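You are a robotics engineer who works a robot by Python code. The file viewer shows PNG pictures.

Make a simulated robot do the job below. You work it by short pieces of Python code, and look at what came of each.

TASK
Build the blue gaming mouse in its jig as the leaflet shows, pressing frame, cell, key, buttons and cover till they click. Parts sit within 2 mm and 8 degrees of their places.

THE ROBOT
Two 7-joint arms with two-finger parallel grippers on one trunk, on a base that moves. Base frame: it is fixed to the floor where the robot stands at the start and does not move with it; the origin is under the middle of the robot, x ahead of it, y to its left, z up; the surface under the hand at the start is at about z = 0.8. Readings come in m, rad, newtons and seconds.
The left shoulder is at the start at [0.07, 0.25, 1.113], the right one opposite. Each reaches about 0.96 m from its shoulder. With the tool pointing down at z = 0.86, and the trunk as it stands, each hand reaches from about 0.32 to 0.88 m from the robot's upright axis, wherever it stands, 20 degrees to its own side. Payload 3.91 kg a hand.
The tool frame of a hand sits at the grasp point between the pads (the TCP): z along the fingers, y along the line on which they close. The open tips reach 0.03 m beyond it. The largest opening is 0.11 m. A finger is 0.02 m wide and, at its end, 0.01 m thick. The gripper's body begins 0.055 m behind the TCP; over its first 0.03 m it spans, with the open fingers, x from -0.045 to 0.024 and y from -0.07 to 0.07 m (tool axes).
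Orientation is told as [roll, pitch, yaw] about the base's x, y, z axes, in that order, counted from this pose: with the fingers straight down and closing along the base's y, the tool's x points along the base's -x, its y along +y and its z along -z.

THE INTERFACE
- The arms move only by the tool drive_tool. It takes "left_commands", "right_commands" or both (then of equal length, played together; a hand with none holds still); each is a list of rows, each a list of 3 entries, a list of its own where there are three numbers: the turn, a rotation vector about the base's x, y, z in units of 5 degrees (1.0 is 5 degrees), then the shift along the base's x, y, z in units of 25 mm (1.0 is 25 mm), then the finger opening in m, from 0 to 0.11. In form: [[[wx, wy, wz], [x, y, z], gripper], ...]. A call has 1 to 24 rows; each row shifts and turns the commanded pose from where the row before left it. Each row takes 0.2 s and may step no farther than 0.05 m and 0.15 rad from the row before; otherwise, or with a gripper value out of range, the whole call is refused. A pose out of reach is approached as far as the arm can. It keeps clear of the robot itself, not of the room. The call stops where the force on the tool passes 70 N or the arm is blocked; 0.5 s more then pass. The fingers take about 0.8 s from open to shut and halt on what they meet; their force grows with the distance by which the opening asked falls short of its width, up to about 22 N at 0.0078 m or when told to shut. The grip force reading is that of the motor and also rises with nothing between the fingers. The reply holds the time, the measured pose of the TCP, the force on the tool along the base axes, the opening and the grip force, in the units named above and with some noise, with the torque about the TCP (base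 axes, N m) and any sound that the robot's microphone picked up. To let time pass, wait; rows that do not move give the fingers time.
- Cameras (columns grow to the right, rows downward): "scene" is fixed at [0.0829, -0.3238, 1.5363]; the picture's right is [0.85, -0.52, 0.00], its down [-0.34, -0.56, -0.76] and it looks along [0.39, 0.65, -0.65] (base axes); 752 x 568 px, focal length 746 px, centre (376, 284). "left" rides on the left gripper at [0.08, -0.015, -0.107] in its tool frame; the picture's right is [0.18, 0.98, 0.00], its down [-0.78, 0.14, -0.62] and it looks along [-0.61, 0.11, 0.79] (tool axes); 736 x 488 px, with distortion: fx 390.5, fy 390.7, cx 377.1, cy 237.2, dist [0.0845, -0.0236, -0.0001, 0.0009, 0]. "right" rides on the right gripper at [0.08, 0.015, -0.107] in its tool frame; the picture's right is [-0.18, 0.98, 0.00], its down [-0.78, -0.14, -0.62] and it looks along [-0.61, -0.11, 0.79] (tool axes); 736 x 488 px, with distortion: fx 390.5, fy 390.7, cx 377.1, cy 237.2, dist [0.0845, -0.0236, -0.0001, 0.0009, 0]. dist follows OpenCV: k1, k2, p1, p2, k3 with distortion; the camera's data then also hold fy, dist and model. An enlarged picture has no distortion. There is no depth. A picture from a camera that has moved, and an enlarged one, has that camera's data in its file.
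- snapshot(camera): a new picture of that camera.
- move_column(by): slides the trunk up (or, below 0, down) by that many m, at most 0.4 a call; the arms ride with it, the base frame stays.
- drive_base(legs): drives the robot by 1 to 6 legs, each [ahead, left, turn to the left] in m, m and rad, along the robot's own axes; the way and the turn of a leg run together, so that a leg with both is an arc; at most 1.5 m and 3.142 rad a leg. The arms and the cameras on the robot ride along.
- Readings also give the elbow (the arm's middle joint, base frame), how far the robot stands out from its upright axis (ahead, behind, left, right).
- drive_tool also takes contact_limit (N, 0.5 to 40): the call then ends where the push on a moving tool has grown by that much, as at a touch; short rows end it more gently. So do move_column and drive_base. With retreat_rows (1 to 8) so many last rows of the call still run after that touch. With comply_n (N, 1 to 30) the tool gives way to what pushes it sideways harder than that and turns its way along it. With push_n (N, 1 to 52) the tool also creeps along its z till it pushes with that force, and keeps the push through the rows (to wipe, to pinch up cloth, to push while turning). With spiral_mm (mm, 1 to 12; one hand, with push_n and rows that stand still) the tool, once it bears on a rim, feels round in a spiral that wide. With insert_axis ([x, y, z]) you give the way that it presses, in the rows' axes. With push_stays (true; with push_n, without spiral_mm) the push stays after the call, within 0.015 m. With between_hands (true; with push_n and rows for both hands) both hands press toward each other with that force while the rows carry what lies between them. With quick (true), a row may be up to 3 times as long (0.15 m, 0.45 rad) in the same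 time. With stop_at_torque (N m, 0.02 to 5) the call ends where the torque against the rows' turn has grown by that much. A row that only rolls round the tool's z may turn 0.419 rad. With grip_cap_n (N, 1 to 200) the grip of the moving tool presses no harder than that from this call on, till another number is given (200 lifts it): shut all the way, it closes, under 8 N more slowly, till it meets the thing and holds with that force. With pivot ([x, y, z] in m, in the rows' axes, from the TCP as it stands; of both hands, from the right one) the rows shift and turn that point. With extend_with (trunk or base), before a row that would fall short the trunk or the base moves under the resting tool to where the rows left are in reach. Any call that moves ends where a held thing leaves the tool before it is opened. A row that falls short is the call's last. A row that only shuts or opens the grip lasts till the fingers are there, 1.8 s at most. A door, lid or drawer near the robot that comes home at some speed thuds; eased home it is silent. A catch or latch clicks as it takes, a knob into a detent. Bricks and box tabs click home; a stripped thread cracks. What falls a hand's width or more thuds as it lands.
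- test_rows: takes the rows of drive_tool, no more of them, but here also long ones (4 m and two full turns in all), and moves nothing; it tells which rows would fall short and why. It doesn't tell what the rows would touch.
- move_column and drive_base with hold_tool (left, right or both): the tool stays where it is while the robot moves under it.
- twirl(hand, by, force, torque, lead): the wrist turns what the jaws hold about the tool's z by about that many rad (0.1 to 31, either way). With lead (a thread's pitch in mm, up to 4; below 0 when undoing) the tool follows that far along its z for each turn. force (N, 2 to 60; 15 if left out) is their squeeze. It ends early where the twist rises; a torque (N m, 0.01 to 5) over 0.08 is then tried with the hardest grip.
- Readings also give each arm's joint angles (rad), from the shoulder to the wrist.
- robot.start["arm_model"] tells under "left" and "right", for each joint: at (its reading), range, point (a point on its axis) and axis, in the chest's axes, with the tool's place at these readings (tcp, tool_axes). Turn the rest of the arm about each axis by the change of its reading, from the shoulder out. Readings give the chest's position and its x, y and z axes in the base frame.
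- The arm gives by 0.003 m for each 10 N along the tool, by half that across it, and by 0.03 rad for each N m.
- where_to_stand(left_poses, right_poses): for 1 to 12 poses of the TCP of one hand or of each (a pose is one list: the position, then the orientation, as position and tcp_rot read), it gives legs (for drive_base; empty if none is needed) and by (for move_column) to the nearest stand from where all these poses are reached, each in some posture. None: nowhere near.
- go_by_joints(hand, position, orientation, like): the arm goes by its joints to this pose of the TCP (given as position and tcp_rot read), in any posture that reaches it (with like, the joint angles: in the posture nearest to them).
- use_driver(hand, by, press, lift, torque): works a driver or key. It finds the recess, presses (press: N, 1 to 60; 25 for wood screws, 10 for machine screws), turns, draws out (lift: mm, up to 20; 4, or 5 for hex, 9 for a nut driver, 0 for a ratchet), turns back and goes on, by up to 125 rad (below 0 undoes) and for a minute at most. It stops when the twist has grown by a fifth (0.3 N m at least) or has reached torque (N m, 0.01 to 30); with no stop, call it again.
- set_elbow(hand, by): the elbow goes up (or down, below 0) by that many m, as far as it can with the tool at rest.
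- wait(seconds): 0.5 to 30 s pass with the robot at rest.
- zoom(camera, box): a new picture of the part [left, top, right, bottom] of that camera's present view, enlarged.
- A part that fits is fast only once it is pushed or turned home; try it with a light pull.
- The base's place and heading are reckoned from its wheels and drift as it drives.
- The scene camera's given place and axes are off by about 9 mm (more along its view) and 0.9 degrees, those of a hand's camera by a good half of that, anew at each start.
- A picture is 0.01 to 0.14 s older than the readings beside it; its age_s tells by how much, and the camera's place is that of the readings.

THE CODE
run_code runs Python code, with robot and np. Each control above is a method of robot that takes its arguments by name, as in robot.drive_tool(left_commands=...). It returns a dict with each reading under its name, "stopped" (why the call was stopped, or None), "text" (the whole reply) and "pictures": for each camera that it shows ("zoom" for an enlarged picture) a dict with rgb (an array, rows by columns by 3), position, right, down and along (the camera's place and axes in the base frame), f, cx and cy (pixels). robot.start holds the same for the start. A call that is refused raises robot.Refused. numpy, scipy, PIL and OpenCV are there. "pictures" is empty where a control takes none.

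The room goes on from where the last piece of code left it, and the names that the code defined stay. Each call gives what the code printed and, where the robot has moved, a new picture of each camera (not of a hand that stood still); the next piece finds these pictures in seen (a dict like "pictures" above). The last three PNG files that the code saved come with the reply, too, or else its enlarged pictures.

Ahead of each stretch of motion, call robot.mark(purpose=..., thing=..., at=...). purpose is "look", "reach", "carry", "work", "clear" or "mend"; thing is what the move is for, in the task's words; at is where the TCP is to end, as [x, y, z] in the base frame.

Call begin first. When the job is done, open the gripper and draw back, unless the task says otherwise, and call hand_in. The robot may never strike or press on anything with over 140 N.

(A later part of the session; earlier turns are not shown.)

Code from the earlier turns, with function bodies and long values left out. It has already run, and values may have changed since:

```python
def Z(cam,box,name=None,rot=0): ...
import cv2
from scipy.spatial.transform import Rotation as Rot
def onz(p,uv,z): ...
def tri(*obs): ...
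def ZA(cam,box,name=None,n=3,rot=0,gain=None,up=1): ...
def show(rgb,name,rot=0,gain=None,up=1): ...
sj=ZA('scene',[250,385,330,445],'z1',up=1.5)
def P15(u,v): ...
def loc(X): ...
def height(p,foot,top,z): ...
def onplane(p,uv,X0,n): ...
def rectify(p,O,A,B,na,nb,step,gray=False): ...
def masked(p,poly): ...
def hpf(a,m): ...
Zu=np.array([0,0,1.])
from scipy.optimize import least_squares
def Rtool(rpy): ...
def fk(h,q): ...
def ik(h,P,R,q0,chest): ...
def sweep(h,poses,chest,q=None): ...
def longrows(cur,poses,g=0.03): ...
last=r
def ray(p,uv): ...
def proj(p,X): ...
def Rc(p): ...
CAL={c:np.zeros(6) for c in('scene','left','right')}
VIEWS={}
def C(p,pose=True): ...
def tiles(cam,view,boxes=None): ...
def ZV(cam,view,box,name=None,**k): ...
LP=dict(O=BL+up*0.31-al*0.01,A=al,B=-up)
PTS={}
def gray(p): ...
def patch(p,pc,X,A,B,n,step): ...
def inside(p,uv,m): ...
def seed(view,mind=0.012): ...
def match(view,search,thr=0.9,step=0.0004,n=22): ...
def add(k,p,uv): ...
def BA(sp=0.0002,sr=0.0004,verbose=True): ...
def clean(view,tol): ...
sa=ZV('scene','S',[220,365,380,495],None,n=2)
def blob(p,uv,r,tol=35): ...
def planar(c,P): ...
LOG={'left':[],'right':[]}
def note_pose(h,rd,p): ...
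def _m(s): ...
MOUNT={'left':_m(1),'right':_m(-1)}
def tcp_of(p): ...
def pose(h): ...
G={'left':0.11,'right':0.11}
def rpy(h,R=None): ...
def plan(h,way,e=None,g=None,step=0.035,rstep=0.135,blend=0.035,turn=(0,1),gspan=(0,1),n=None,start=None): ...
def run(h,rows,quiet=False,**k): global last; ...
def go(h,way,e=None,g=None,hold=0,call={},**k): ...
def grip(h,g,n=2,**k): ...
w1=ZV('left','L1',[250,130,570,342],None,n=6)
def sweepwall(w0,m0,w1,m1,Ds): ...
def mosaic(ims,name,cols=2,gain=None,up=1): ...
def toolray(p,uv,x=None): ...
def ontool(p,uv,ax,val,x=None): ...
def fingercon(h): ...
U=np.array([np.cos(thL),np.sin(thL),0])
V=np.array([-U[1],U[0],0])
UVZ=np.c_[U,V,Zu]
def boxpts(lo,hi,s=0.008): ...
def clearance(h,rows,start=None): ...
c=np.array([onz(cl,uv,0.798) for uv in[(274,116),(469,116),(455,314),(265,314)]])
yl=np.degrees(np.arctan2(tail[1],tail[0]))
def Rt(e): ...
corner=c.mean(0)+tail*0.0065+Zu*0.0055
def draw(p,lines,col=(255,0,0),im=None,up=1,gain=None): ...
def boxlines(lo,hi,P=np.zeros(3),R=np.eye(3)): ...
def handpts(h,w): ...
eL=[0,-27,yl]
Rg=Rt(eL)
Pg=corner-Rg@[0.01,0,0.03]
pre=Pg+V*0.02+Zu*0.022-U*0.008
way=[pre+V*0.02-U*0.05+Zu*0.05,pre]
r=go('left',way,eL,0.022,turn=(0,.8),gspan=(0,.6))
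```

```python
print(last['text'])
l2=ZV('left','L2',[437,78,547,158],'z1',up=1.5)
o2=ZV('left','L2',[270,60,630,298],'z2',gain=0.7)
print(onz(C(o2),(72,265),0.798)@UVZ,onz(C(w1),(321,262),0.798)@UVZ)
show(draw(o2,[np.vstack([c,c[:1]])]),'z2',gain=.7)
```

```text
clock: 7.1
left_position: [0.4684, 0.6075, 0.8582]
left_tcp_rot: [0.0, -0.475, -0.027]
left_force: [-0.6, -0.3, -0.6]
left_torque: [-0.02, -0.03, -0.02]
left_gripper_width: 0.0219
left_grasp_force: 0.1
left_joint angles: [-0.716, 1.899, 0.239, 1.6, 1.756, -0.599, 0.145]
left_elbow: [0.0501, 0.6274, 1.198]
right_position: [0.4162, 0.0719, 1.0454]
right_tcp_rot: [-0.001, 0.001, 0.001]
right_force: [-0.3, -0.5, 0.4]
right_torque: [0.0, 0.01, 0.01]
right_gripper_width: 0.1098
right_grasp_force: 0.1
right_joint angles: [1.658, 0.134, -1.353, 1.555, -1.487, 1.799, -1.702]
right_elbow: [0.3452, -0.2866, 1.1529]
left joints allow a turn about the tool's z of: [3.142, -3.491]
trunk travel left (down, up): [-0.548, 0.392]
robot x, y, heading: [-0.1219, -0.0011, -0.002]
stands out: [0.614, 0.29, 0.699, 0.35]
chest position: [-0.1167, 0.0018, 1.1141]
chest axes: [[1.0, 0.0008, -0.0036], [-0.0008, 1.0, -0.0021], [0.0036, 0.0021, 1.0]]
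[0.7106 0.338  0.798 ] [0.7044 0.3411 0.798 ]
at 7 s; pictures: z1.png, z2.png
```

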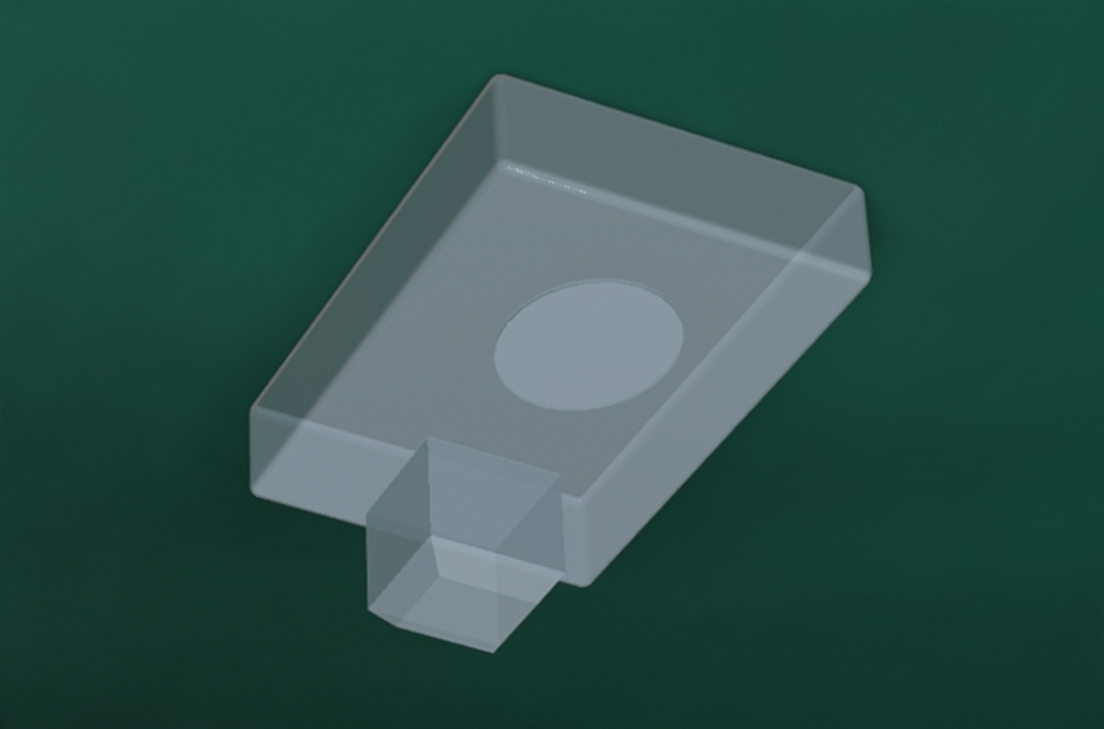

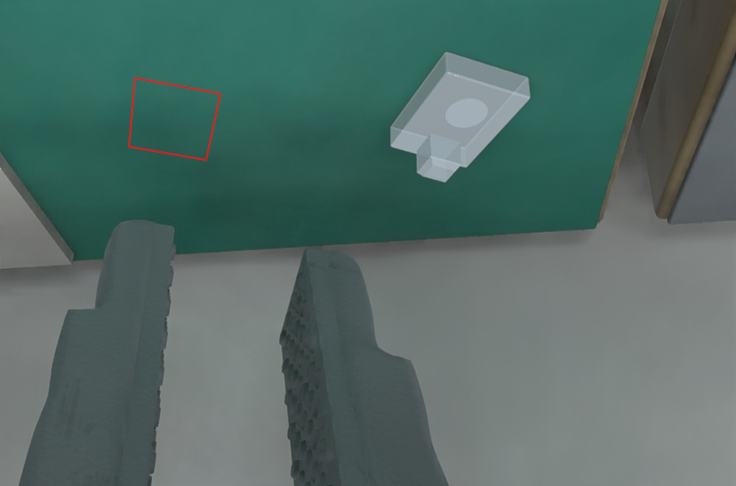

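```python
def crop(view,X,half=0.012,N=300,gain=0.7):
    # crop round the projection of X, from stored tiles; returns a picture dict
    best=None
    for p in VIEWS[view]:
        pc=C(p)
        if (np.array(X)-pc['position'])@pc['along']<0.02: continue
        uv=proj(pc,X)[0];m=min(uv[0],uv[1],p['rgb'].shape[1]-uv[0],p['rgb'].shape[0]-uv[1])/p['f']
        if best is None or m>best[0]: best=(m,p,uv,pc)
    _,p,uv,pc=best;r=half*p['f']/((np.array(X)-pc['position'])@pc['along']);s=N/(2*r)
    x0,y0=uv[0]+.5-r,uv[1]+.5-r
    q={k:v for k,v in p.items() if k!='g'};M=np.array([[s,0,(.5-x0)*s-.5],[0,s,(.5-y0)*s-.5]])
    q['rgb']=cv2.warpAffine(p['rgb'],M,(N,N),flags=cv2.INTER_CUBIC);q['f']=p['f']*s;q['cx']=(p['cx']-x0)*s;q['cy']=(p['cy']-y0)*s
    return q
def zat(cam,view,X,half,name=None,**k):
    p=robot.snapshot(camera=cam)['pictures'][cam];p['cam']=cam;p['view']=view;pc=C(p);uv=proj(pc,X)[0]
    H,W=p['rgb'].shape[:2];r=half*p['f']/((np.array(X)-pc['position'])@pc['along']);r=min(r,W/2);rv=r*H/W
    u=np.clip(uv[0],r,W-r);v=np.clip(uv[1],rv,H-rv)
    return ZV(cam,view,[u-r,v-rv,u+r,v+rv],name,**k)
tiles('left','L2')
Xs=[onz(C(w1),(321,262),0.798),onz(C(w1),(576,180),0.798),onz(C(w1),(608,168),0.798)]
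cr=[crop(v,X) for v in('L0','L1','L2') for X in Xs];mosaic(cr,'z1',3,gain=0.6)
for z in(0.796,0.798,0.8):
    cc_=np.array([onz(C(l2),P15(*uv),z) for uv in[(496,71),(863,185),(582,500),(249,408)]]);print(z,cc_.mean(0),[round(np.linalg.norm(cc_[i]-cc_[i-1])*1000,2) for i in range(4)])
```

```text
0.796 [0.4662 0.6448 0.796 ] [np.float64(20.57), np.float64(16.41), np.float64(20.44), np.float64(16.39)]
0.798 [0.4642 0.6439 0.798 ] [np.float64(20.21), np.float64(16.12), np.float64(20.08), np.float64(16.1)]
0.8 [0.4622 0.643  0.8   ] [np.float64(19.84), np.float64(15.82), np.float64(19.71), np.float64(15.81)]
at 7 s; pictures: z1.png
```

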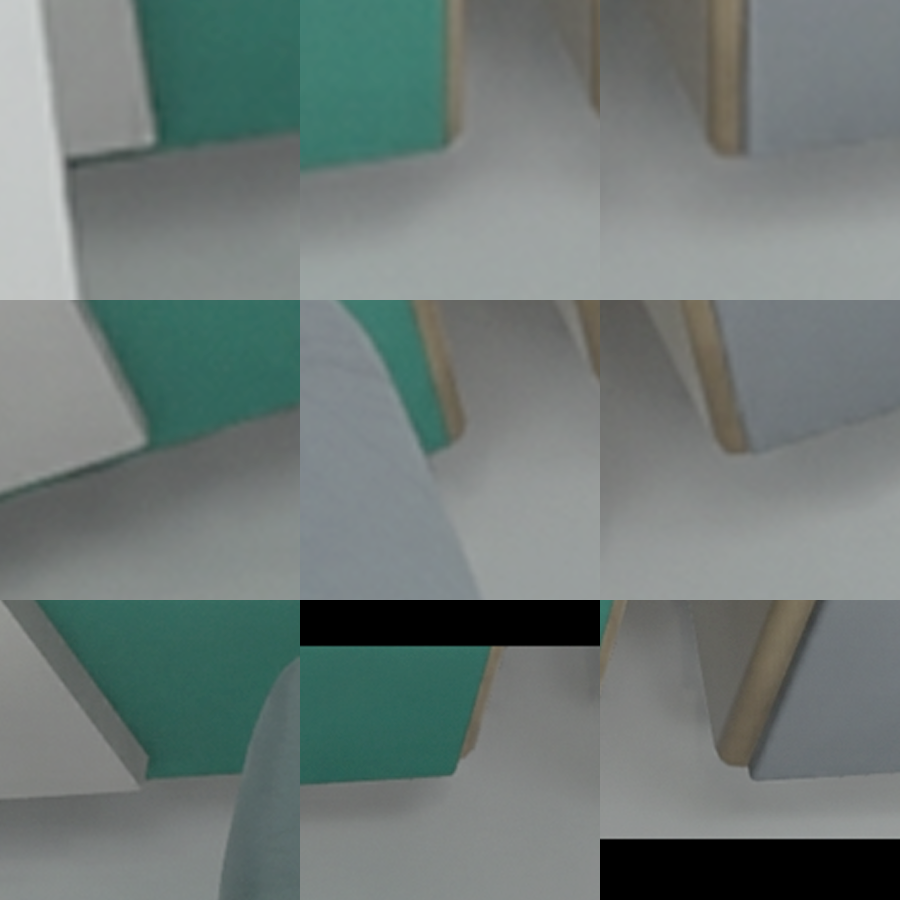

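```python
uvs=[(157,145),(447,148),(748,155),(149,443),(452,445),(750,452),(145,791),(455,775),(752,780)]
for i,(q,uv) in enumerate(zip(cr,uvs)): add(['foot','matBL','matN'][i%3],q,(uv[0]-300*(i%3),uv[1]-300*(i//3)))
BA()
```

```text
n 169 med err mm 0.026119793128779163 plane rms 0.037417671721615114 N [-0.8077 -0.3128  0.4998]
scene [ 10.8   5.   16.6  -4.8  -6.2 -13.9] +- [1.9 1.4 1.2 1.4 2.  1.6]
left [-1.   0.4 -3.6 -0.9 -6.8 10.4] +- [1.2 0.8 0.6 0.1 0.3 0.4]
right [-1.9  2.6 -9.7 -0.4  0.3 -9.3] +- [2.7 3.6 1.9 1.4 1.1 0.9]
L0 [ 0.56  0.5  -0.62  0.16 -0.24  0.01]
L1 [-0.62 -0.09  0.64 -0.01  0.36 -0.  ]
L2 [ 0.1  -0.08 -0.01 -0.09 -0.13 -0.02]
R0 [-0.01  0.01 -0.03 -0.    0.   -0.02]
plus [0.4292 0.0506 0.8126] 0.01
minus [0.4691 0.0614 0.8126] 0.01
w1 [0.4474 0.1473 0.8103] 0.04
w2 [0.5344 0.0657 0.8103] 0.1
b2top [0.5742 0.0662 0.8193] 0.05
b2bot [0.5756 0.0665 0.8009] 0.05
lfBR [0.5045 0.121  0.8126] 0.19
b1top [0.3825 0.1964 0.8183] 0.1
boltFR [0.3661 0.2431 0.8066] 0.06
key [0.3883 0.6095 0.8076] 0.17
redL [0.2914 0.571  0.8223] 0.03
redR [0.3016 0.545  0.8223] 0.02
holeR [0.2867 0.5382 0.8115] 0.03
lfBL [0.3596 0.4951 0.811 ] 0.23
foot [0.532  0.5721 0.8035] 0.22
matBL [0.4907 0.6861 0.8002] 0.13
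matN [0.4852 0.6992 0.8003] 0.12
at 7 s; pictures: none, as the robot has not moved
```

```python
ZT=0.8001
def Rz(a): return Rot.from_euler('z',a,degrees=True).as_matrix()
def lenspts(s):
    L_,W_,H,u0,u1,w,H2=s*1e-3
    return np.array([[L_/2,W_/2,0],[L_/2,-W_/2,0],[-L_/2,-W_/2,0],[-L_/2,W_/2,0],[L_/2,W_/2,H],[L_/2,-W_/2,H],[-L_/2,-W_/2,H],[-L_/2,W_/2,H],[u1,w/2,H],[u1,-w/2,H],[u0,w/2,H],[u1,w/2,H2],[u1,-w/2,H2]])
uv=np.array([P15(*x) for x in[(496,71),(863,185),(582,500),(249,408),(501,163),(873,278),(586,589),(250,494),(428,437),(560,474),(366,513),(431,535),(565,574)]])
c2=C(l2)
sol=least_squares(lambda x:(proj(c2,[x[0]*1e-3,x[1]*1e-3,ZT]+lenspts(x[3:])@Rz(x[2]).T)-uv).ravel(),[463,643,178,20,16,4,-9,-4,6,9]);print(sol.x,np.abs(sol.fun).max())
LS=sol.x[3:];lc=np.array([sol.x[0]*1e-3,sol.x[1]*1e-3,ZT]);ly=sol.x[2];Rl=Rz(ly)
for u_ in[(368,609),(398,628)]: print((onplane(c2,P15(*u_),lc+Rl@[0,LS[5]/2e3,0],Rl[:,1])-lc)@Rl*1000)
print((onplane(c2,P15(493,653),lc+Rl@[0,-LS[5]/2e3,0],Rl[:,1])-lc)@Rl*1000)
WALL=PTS['matBL']@U+0.005
for al_ in(15,20,25):
    Rg=Rt([0,-al_,ly-180]);Pg=lc+Rl@[-0.006,0,0.0052]-Rg@[0.01,0,0.03]
    print(al_,Pg,clearance('left',[[[0,0,0],[0,0,0],0.02]],(Pg,Rg)))
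print('tips',ontool(o2,(175,226),2,0.03)*1000,ontool(o2,(304,248),2,0.03)*1000)
```

```text
[461.6886 642.8303 171.1101  19.8753  15.8383   4.7001  -9.1295  -4.0109   6.036    9.819 ] 1.310732935073645
[-9.0897  3.018   9.754 ]
[-6.7179  3.018  12.4461]
[-9.5256 -3.018   9.8697]
15 [0.4695 0.6416 0.8369] [57.   3.3  7.3]
20 [0.4668 0.642  0.8369] [56.5 11.1  7.3]
25 [0.464  0.6425 0.8367] [57.9 16.8  7.3]
tips [ 10.2057 -11.3715  30.    ] [10.027  11.6644 30.    ]
at 7 s; pictures: none, as the robot has not moved
```

```python
eL=[0,-25,ly-180];Rg=Rt(eL);Pg=lc+Rl@[-0.0058,0,0.0054]-Rg@[0.01,0,0.03]
robot.mark(purpose='reach',thing='lens',at=list(Pg))
r=go('left',[Pg+Zu*0.022,Pg+Zu*0.006],eL,0.018)
l3=zat('left','L3',lc+Zu*0.006,0.022)
show(draw(l3,boxlines((-.01,-.008,0),(.01,.008,.0047),lc,Rl)+boxlines((-.0091,-.003,0.0047),(-.004,.003,.0098),lc,Rl),up=1.5,gain=.7),'z1')
print(Pg+Zu*0.006)
```

```text
left [0.4627 0.6432 0.8423] [  0.02 -25.29  -8.88] F [0.1, 0.3, -1.3] T [0.0, 0.04, -0.02] w 0.0187 gf 0.1 stop None {"left joints allow a turn about the tool's z of": [2.793, -3.665]}
[0.4638 0.6425 0.8429]
at 8 s; pictures: scene, left, z1.png
```

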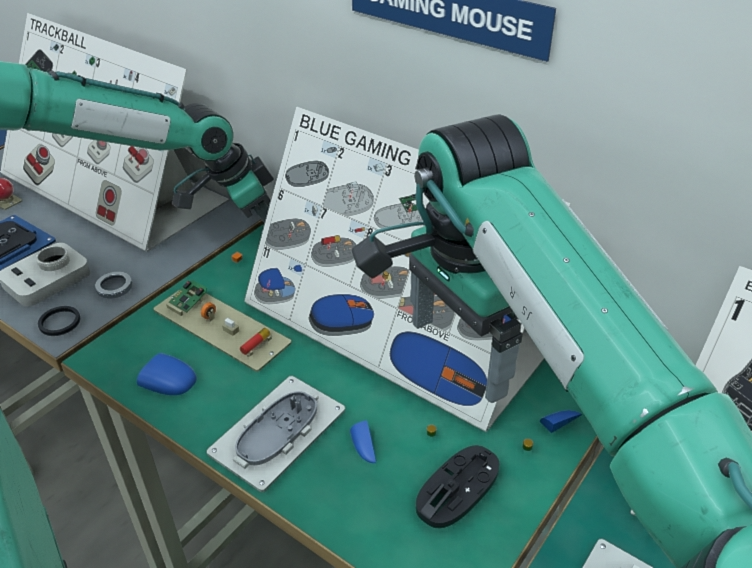

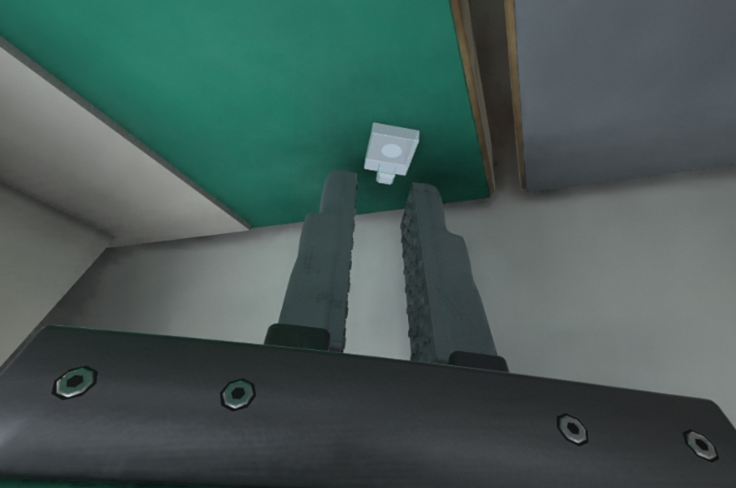

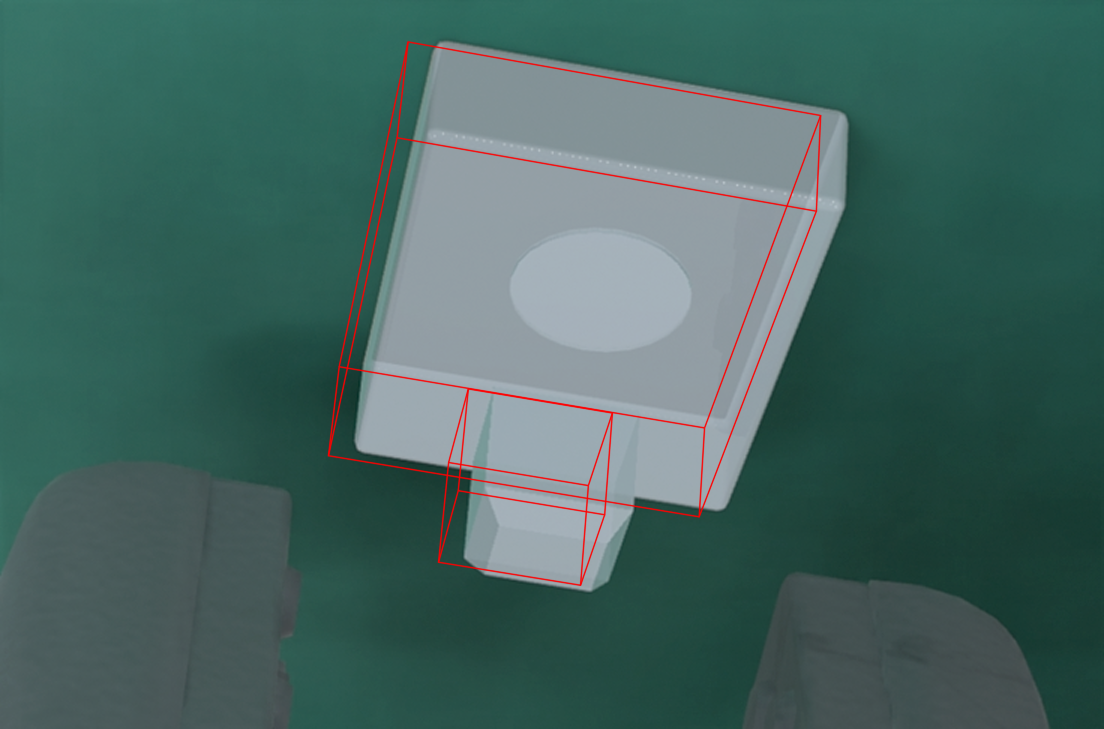

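```python
for h in LOG:
    for P,R,cp,cR in LOG[h]:
        t,M=MOUNT[h];R2=cR@M.T;P2=cp-R2@t
        print(h,np.round((P-P2)*1000,1),np.round(Rot.from_matrix(R@R2.T).as_rotvec()*1000,1))
for i in range(2): print(pose('right')[0],pose('left')[0])
print(seen['left']['position'],last['pictures']['left']['position'])
uv3=np.array([P15(*x) for x in[(434,39),(849,112),(726,420),(365,359),(425,131),(845,207),(724,512),(354,449)]])
c3=C(l3)
for free in(0,1):
    sol=least_squares(lambda x:np.r_[(proj(c3,[x[0]*1e-3,x[1]*1e-3,ZT+x[3]*1e-3]+lenspts(LS)[:8]@Rz(x[2]).T)-uv3).ravel(),x[3]*(0 if free else 100)],[463,643,171,0]);print(sol.x,np.abs(sol.fun).max())
```

```text
left [ 0.5 -0.9 -0.3] [-2.6 -0.3  0.3]
left [ 0.  -0.6 -0.3] [0.3 0.1 1.8]
left [ 1.9 -0.5 -1. ] [ 2.3 -2.  -1.9]
left [-0.3  0.  -0.8] [ 0.3  0.  -0.3]
left [ 0.9 -0.8 -1.3] [ 1.7  1.1 -1.2]
right [-0.7  1.8  0.3] [ 0.8 -0.8  1.7]
right [ 0.3 -0.4 -1.2] [ 1.1 -0.2  0.2]
[0.4161 0.0722 1.0464] [0.4627 0.6432 0.8423]
[0.4161 0.0722 1.0464] [0.4627 0.6432 0.8423]
Traceback (most recent call last):
  File "code33", line 7, in <module>
    print(seen['left']['position'],last['pictures']['left']['position'])
                                   ~~~~~~~~~~~~~~~~^^^^^^^^
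KeyError: 'left'
at 8 s; pictures: none, as the robot has not moved
```

```python
print(last['pictures'].keys(),seen['left']['position'],l3['position'],seen['left']['along'],l3['along'])
uv3=np.array([P15(*x) for x in[(434,39),(849,112),(726,420),(365,359),(425,131),(845,207),(724,512),(354,449)]])
c3=C(l3)
for free in(0,1):
    sol=least_squares(lambda x:np.r_[(proj(c3,[x[0]*1e-3,x[1]*1e-3,ZT+x[3]*1e-3]+lenspts(LS)[:8]@Rz(x[2]).T)-uv3).ravel(),x[3]*(0 if free else 100)],[463,643,171,0]);print(sol.x,np.abs(sol.fun).max())
cr3=[zat('left','L3',PTS[k],0.015,n=1) for k in('foot','matBL','matN')]
mosaic([draw(p,[[PTS[k]]],gain=.6) for p,k in zip(cr3,('foot','matBL','matN'))],'z1')
print(last['text'])
```

```text
dict_keys([]) [0.3435 0.6471 0.9051] [0.3435 0.6471 0.9051] [ 0.8909 -0.0281 -0.4534] [ 0.8909 -0.0281 -0.4534]
[461.2593 643.8762 171.0321   0.0006] 2.337274926692828
[461.0262 643.8791 171.0347   0.1986] 2.0912476573747654
clock: 8.2
left_position: [0.4636, 0.6424, 0.841]
left_tcp_rot: [0.002, -0.44, -0.157]
left_force: [0.1, 0.3, -1.3]
left_torque: [0.0, 0.04, -0.02]
left_gripper_width: 0.0187
left_grasp_force: 0.1
left_joint angles: [-0.827, 1.85, 0.347, 1.475, 1.936, -0.667, -0.225]
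left_elbow: [0.048, 0.6336, 1.1822]
right_position: [0.4165, 0.0718, 1.0453]
right_tcp_rot: [-0.001, 0.001, 0.001]
right_force: [-0.4, -0.5, 0.3]
right_torque: [0.0, 0.01, 0.01]
right_gripper_width: 0.1098
right_grasp_force: 0.1
right_joint angles: [1.658, 0.134, -1.353, 1.555, -1.487, 1.799, -1.702]
right_elbow: [0.3452, -0.2866, 1.1529]
left joints allow a turn about the tool's z of: [2.793, -3.665]
trunk travel left (down, up): [-0.548, 0.392]
robot x, y, heading: [-0.1219, -0.0011, 0.0]
stands out: [0.609, 0.29, 0.714, 0.35]
chest position: [-0.1165, 0.0019, 1.1141]
chest axes: [[1.0, 0.0009, -0.0038], [-0.0009, 1.0, -0.0022], [0.0038, 0.0022, 1.0]]
at 8 s; pictures: z1.png
```

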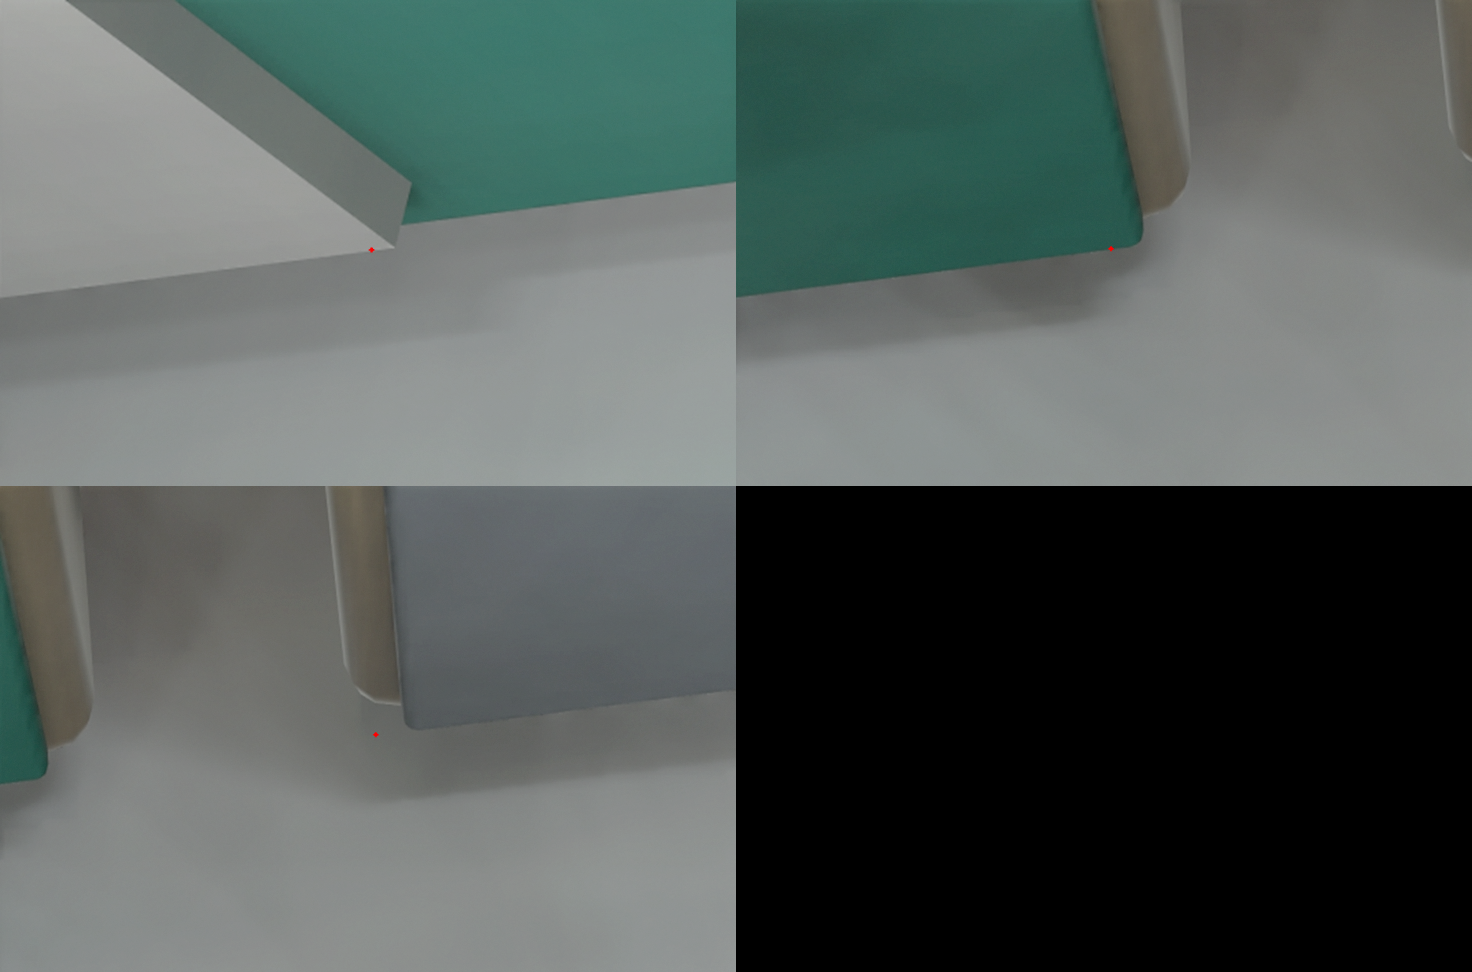

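```python
lc=np.array([0.46115,0.64388,ZT+0.0001]);Rl=Rz(171.05)
Pg=lc+Rl@[-0.0058,0,0.0055]-Rg@[0.01,0,0.03]
r=go('left',[Pg],eL,0.014,n=2)
l4=zat('left','L4',lc+Zu*0.006,0.022,n=1)
r=grip('left',0.0,grip_cap_n=6)
l5=zat('left','L5',lc+Zu*0.006,0.022,n=2)
show(draw(l4,boxlines((-.01,-.008,0),(.01,.008,.0047),lc,Rl),gain=.7),'z1')
show(draw(l5,boxlines((-.01,-.008,0),(.01,.008,.0047),lc,Rl),up=1.5,gain=.7),'z2');print(Pg,r['left_position'])
```

```text
left [0.4638 0.6421 0.836 ] [  0.19 -24.66  -9.02] F [-0.1, -0.4, 1.0] T [0.01, 0.0, 0.01] w 0.0137 gf 0.0 stop None {"left joints allow a turn about the tool's z of": [2.793, -3.665]}
left [0.4643 0.6433 0.8366] [ -0.05 -24.55  -8.94] F [-0.6, 0.5, -0.3] T [0.01, -0.02, -0.01] w 0.0054 gf 7.4 stop None {'left_mean force': [0.01, 0.11, -0.11], 'right_mean force': [0.12, -0.09, 0.19], "left joints allow a turn about the tool's z of": [2.793, -3.665]}
[0.4633 0.6435 0.8371] [0.4636, 0.6435, 0.838]
at 10 s; pictures: scene, left, z1.png, z2.png
```

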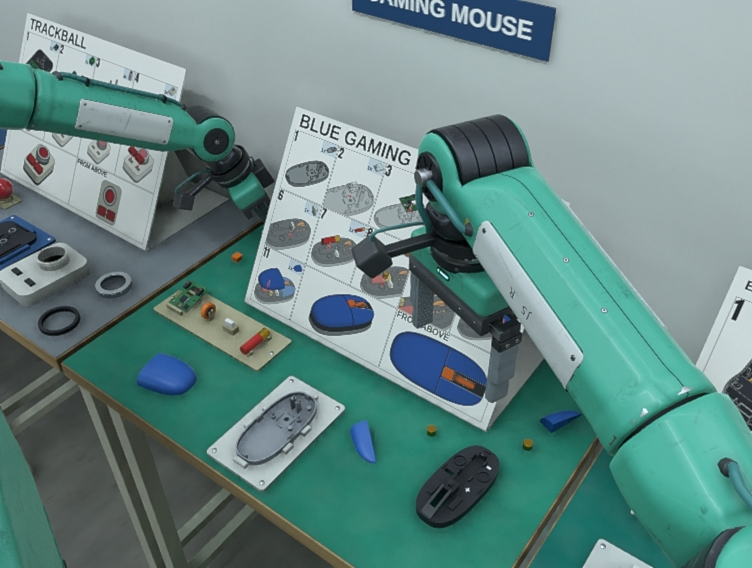

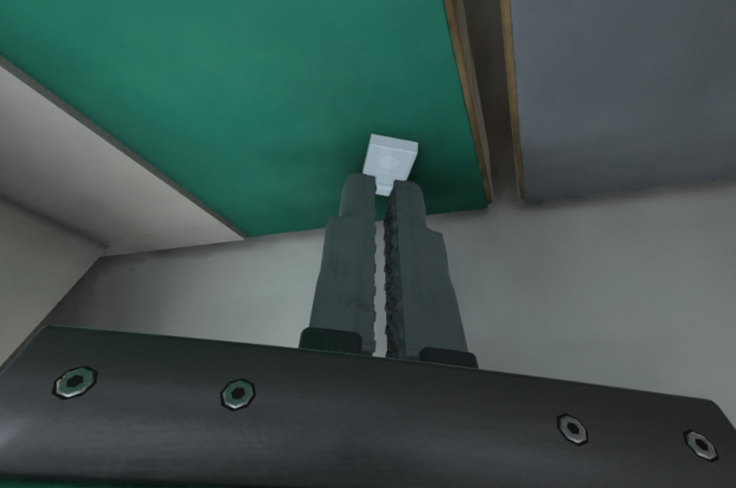

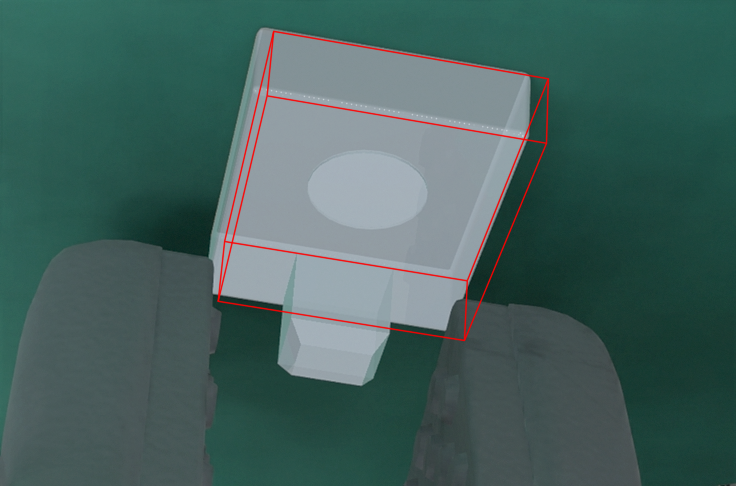

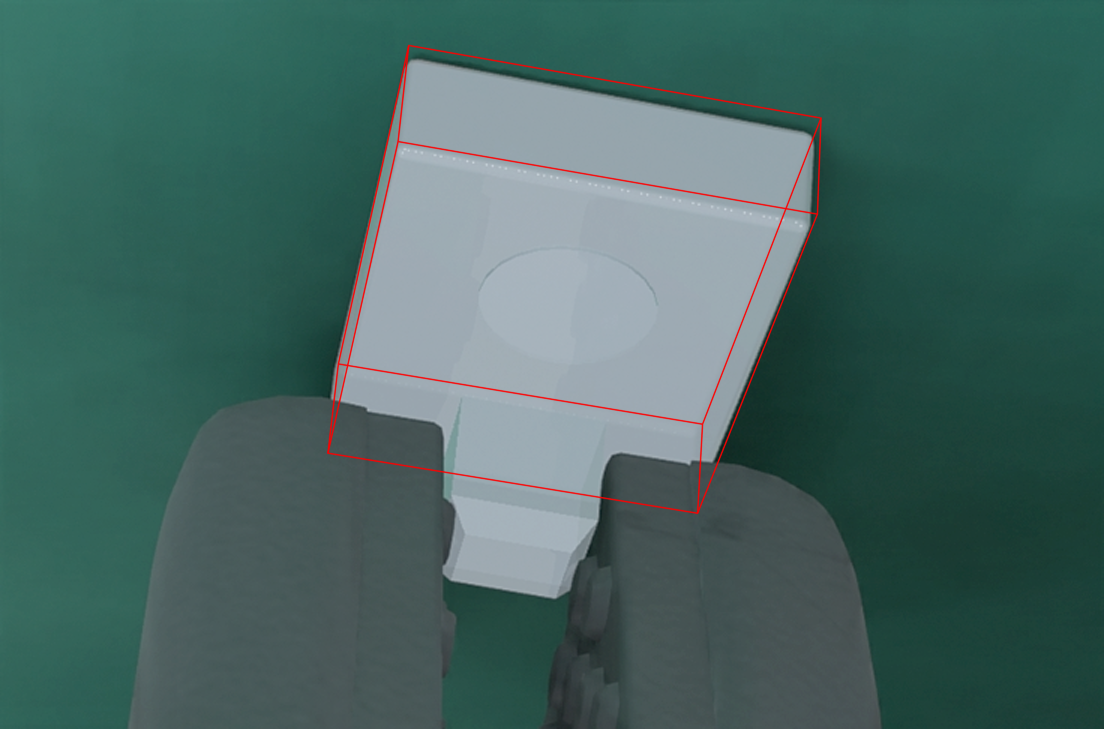

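```python
BA(0.0005,0.0012,verbose=False);print({k:np.round(v*1000,1) for k,v in CAL.items()},PTS['matBL'])
sj['view']='S'
hole=onz(C(sj),P15(515,485),0.807);print(hole)
Nl=np.cross(LP['A'],LP['B']);Nl*=np.sign(Nl[2]);thL=np.arctan2(-Nl[1],-Nl[0]);print(np.degrees(thL))
a=onz(C(sa),(540,187),.807);b=onz(C(sa),(210,513),.807);JY=np.degrees(np.arctan2(*(a-b)[[1,0]]));print(JY)
eP=[0,-25,JY-180];Rp=Rt(eP);Rj=Rz(JY)
Pp=hole+Rj@[-0.003-0.0058,0,0.0055]-Rp@[0.01,0,0.03]
way=[[0.452,0.641,0.895],[0.30,0.50,0.91],Pp+Zu*0.065,Pp+Zu*0.032]
rows=plan('left',way,eP,turn=(0.25,0.93),step=0.045,rstep=0.145);print(len(rows),clearance('left',rows),Pp)
print(robot.test_rows(left_commands=[[[0,0,0],list((np.array(way[1])-pose('left')[0])/.025),0],[[0,0,(eP[2]+9)/5],list((way[2]-np.array(way[1]))/.025),0],[[0,0,0],[0,0,-2.6],0]])['text'])
```

```text
{'scene': array([ 11. ,   6.3,  16.1,  -6. ,  -6.3, -13.2]), 'left': array([-2. , -1.2, -3.3, -0.8, -6.9, 10.7]), 'right': array([-2.9,  1.9, -9.3, -0. ,  0. , -9.3])} [0.4912 0.6858 0.8002]
[0.302  0.2619 0.807 ]
21.104623565095892
21.197863388859336
24 [26.4 19.2 13.4] [0.2972 0.26   0.8439]
every row is in reach
at 10 s; pictures: scene
```

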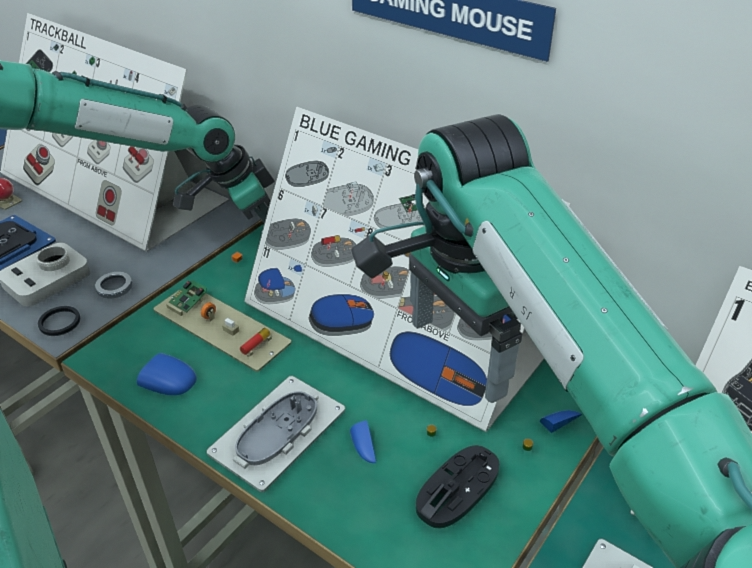

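```python
SJ=[ZV('scene','S',[228,380,328,455],None,n=3),ZV('scene','S',[200,410,310,493],None,n=3),ZV('scene','S',[255,368,355,443],None,n=2)]
robot.mark(purpose='carry',thing='lens',at=list(Pp))
r=go('left',way,eP,turn=(0.25,0.93),step=0.045,rstep=0.145)
print(r['left_joint angles'])
j1=zat('left','L6',hole+Zu*0.012,0.06,'z1',up=1.5,gain=.7)
s1=zat('scene','S',hole+Zu*0.015,0.05,'z2',up=1.3,gain=.7)
```

```text
left [0.2961 0.2596 0.8762] [   0.11  -25.01 -158.89] F [-0.5, 0.6, -0.7] T [0.01, 0.03, -0.03] w 0.0054 gf 7.6 stop None {"left joints allow a turn about the tool's z of": [1.047, -5.236]}
[-0.969, 2.311, 0.616, 2.079, 2.201, -1.108, -2.011]
at 16 s; pictures: scene, left, z1.png, z2.png
```

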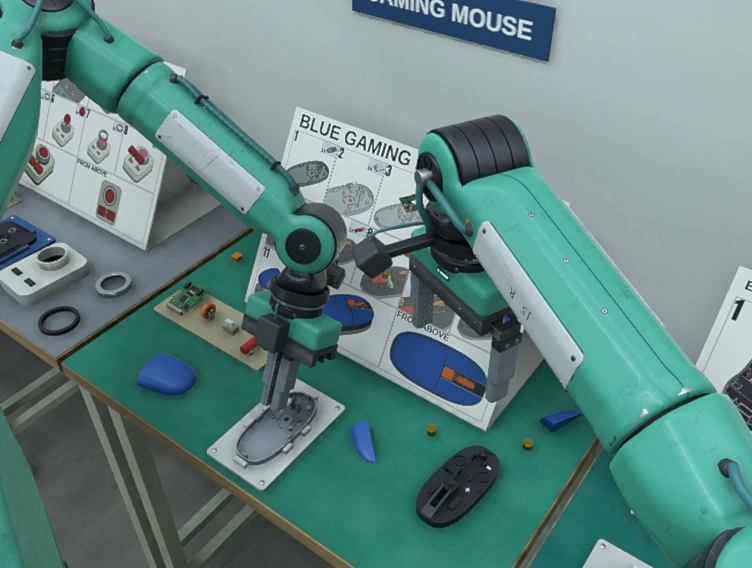

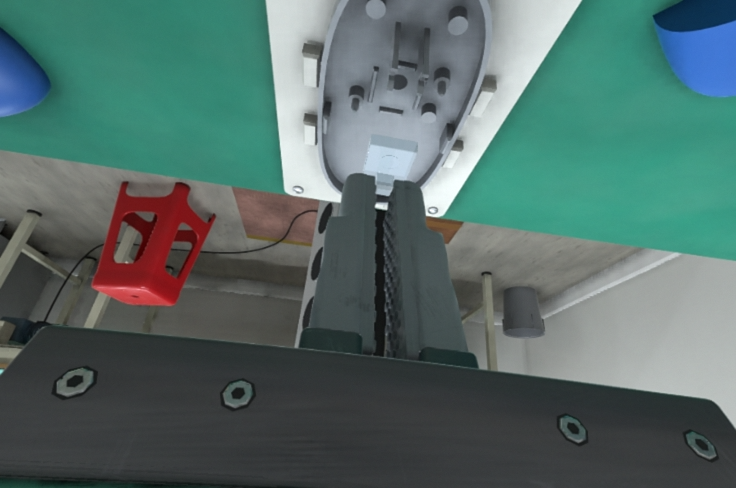

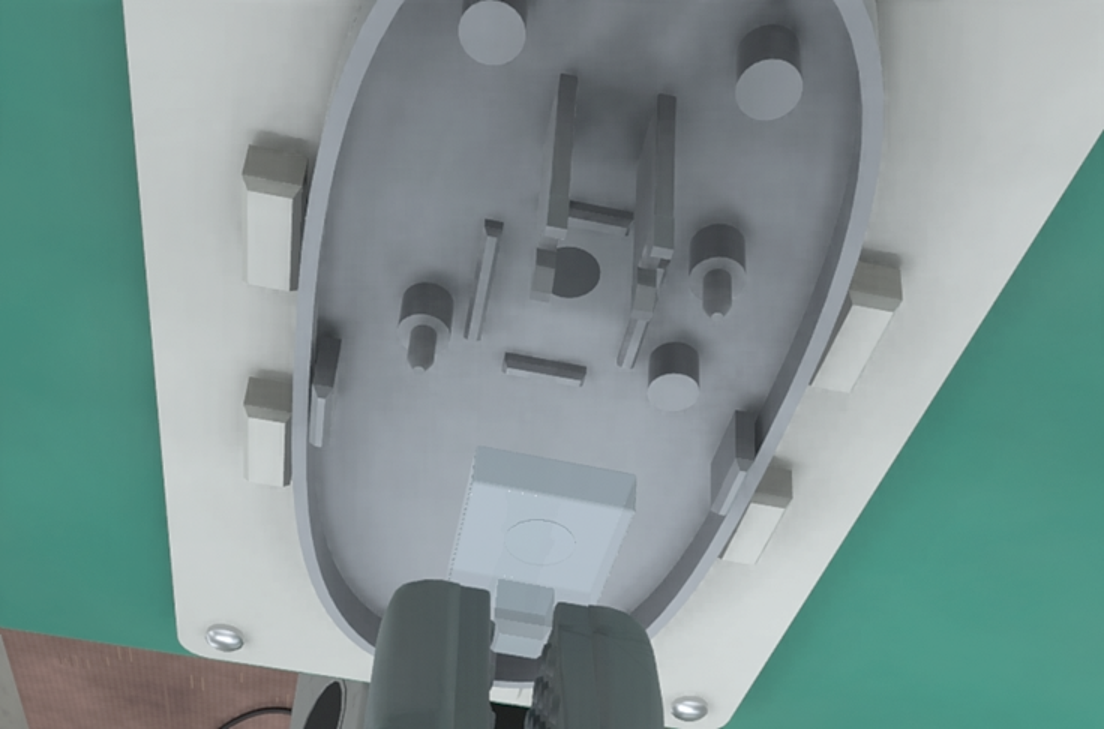

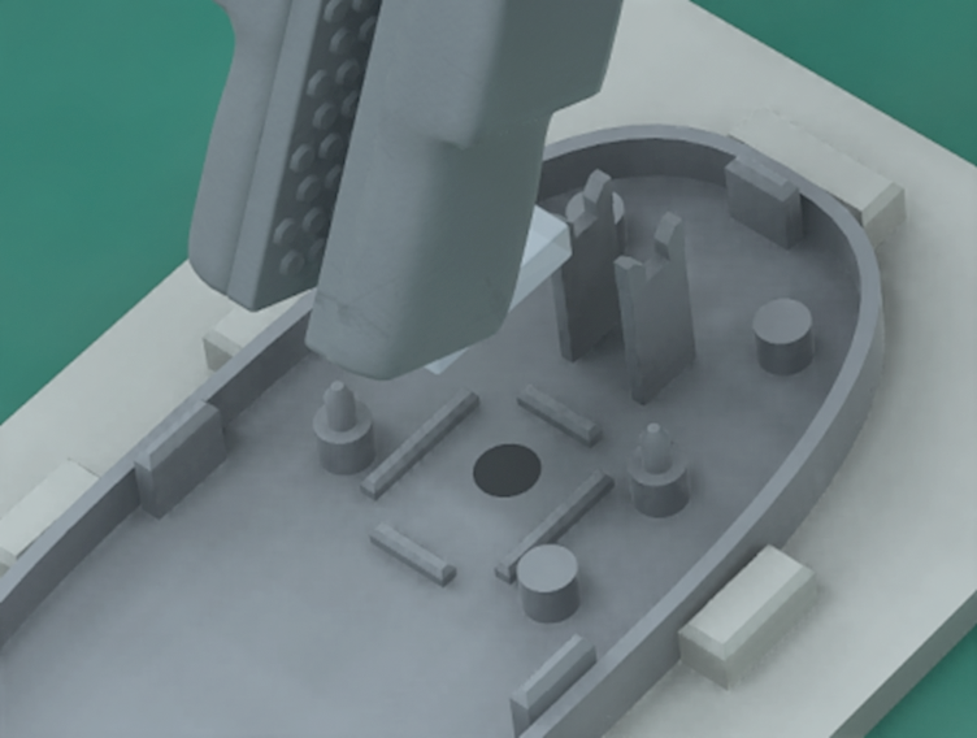

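```python
def PU(up): return lambda u,v:((u+.5)/up-.5,(v+.5)/up-.5)
P13=PU(1.3)
for k,a,b in[('pinL',(322,388),(419,369)),('pinR',(683,437),(716,316)),('bossR',(562,598),(673,392)),('bossFR',(831,315),(769,89)),('postFR',(731,355),(675,97)),('ribB',(457,606),(586,366)),('ribL',(484,408),(503,221)),('blkFRf',(868,604),(902,303)),('blkFRr',(764,700),(847,392))]:
    add(k,sj,P15(*a));add(k,j1,P15(*b))
add('boltRR',sa,(210,513));add('boltRR',j1,P15(689,708))
BA(0.0005,0.0012)
l6=ZV('left','L6',[340,120,440,186],'z1',up=1.5,gain=1.5)
j2=zat('left','L6',hole+Zu*0.003,0.026,'z2',up=1.5,gain=.8)
tiles('left','L6');
```

```text
n 189 med err mm 0.023975676182693854 plane rms 0.03221823657612706 N [-0.8083 -0.3122  0.4991]
scene [ 11.6   6.5  16.3  -5.8  -4.9 -15.7] +- [1.9 1.6 1.4 1.7 1.9 1.7]
left [-1.6 -1.1 -3.2 -0.8 -6.8 10.5] +- [1.9 1.  0.6 0.1 0.3 0.4]
right [-2.8  1.5 -9.  -1.1 -0.  -9.4] +- [3.  3.8 2.2 1.5 1.2 1. ]
L0 [ 0.94  1.09 -0.7   0.1  -0.34 -0.05]
L1 [-0.77  0.23  1.13  0.05  0.21  0.19]
L2 [ 0.36 -0.33  0.08 -0.25 -0.31  0.07]
L6 [-0.04  0.05 -0.18 -0.11  0.15 -0.38]
R0 [-0.08  0.05 -0.26 -0.02 -0.   -0.15]
plus [0.4292 0.0496 0.8119] 0.01
minus [0.4691 0.0603 0.812 ] 0.02
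w1 [0.4475 0.1465 0.8097] 0.04
w2 [0.5346 0.0646 0.8098] 0.1
b2top [0.5744 0.0651 0.8189] 0.04
b2bot [0.5758 0.0653 0.8004] 0.06
lfBR [0.5047 0.1201 0.8121] 0.19
b1top [0.3826 0.1956 0.8176] 0.07
boltFR [0.3662 0.2424 0.8059] 0.04
key [0.3887 0.6094 0.807 ] 0.13
redL [0.2916 0.571  0.8215] 0.04
redR [0.3018 0.545  0.8216] 0.03
holeR [0.2868 0.5381 0.8107] 0.02
lfBL [0.3599 0.4949 0.8103] 0.25
foot [0.5322 0.5718 0.8032] 0.12
matBL [0.4911 0.6859 0.7999] 0.12
matN [0.4856 0.699  0.8001] 0.09
pinL [0.2887 0.2718 0.8171] 0.04
pinR [0.3135 0.2493 0.8171] 0.0
bossR [0.2976 0.243  0.8116] 0.01
bossFR [0.3334 0.2591 0.8116] 0.01
postFR [0.3252 0.2638 0.8066] 0.01
ribB [0.2908 0.2512 0.8065] 0.02
ribL [0.3032 0.2704 0.8066] 0.04
blkFRf [0.321  0.2294 0.8095] 0.06
blkFRr [0.308  0.2249 0.8096] 0.22
boltRR [0.2339 0.1915 0.8053] 0.01
at 16 s; pictures: z1.png, z2.png
```

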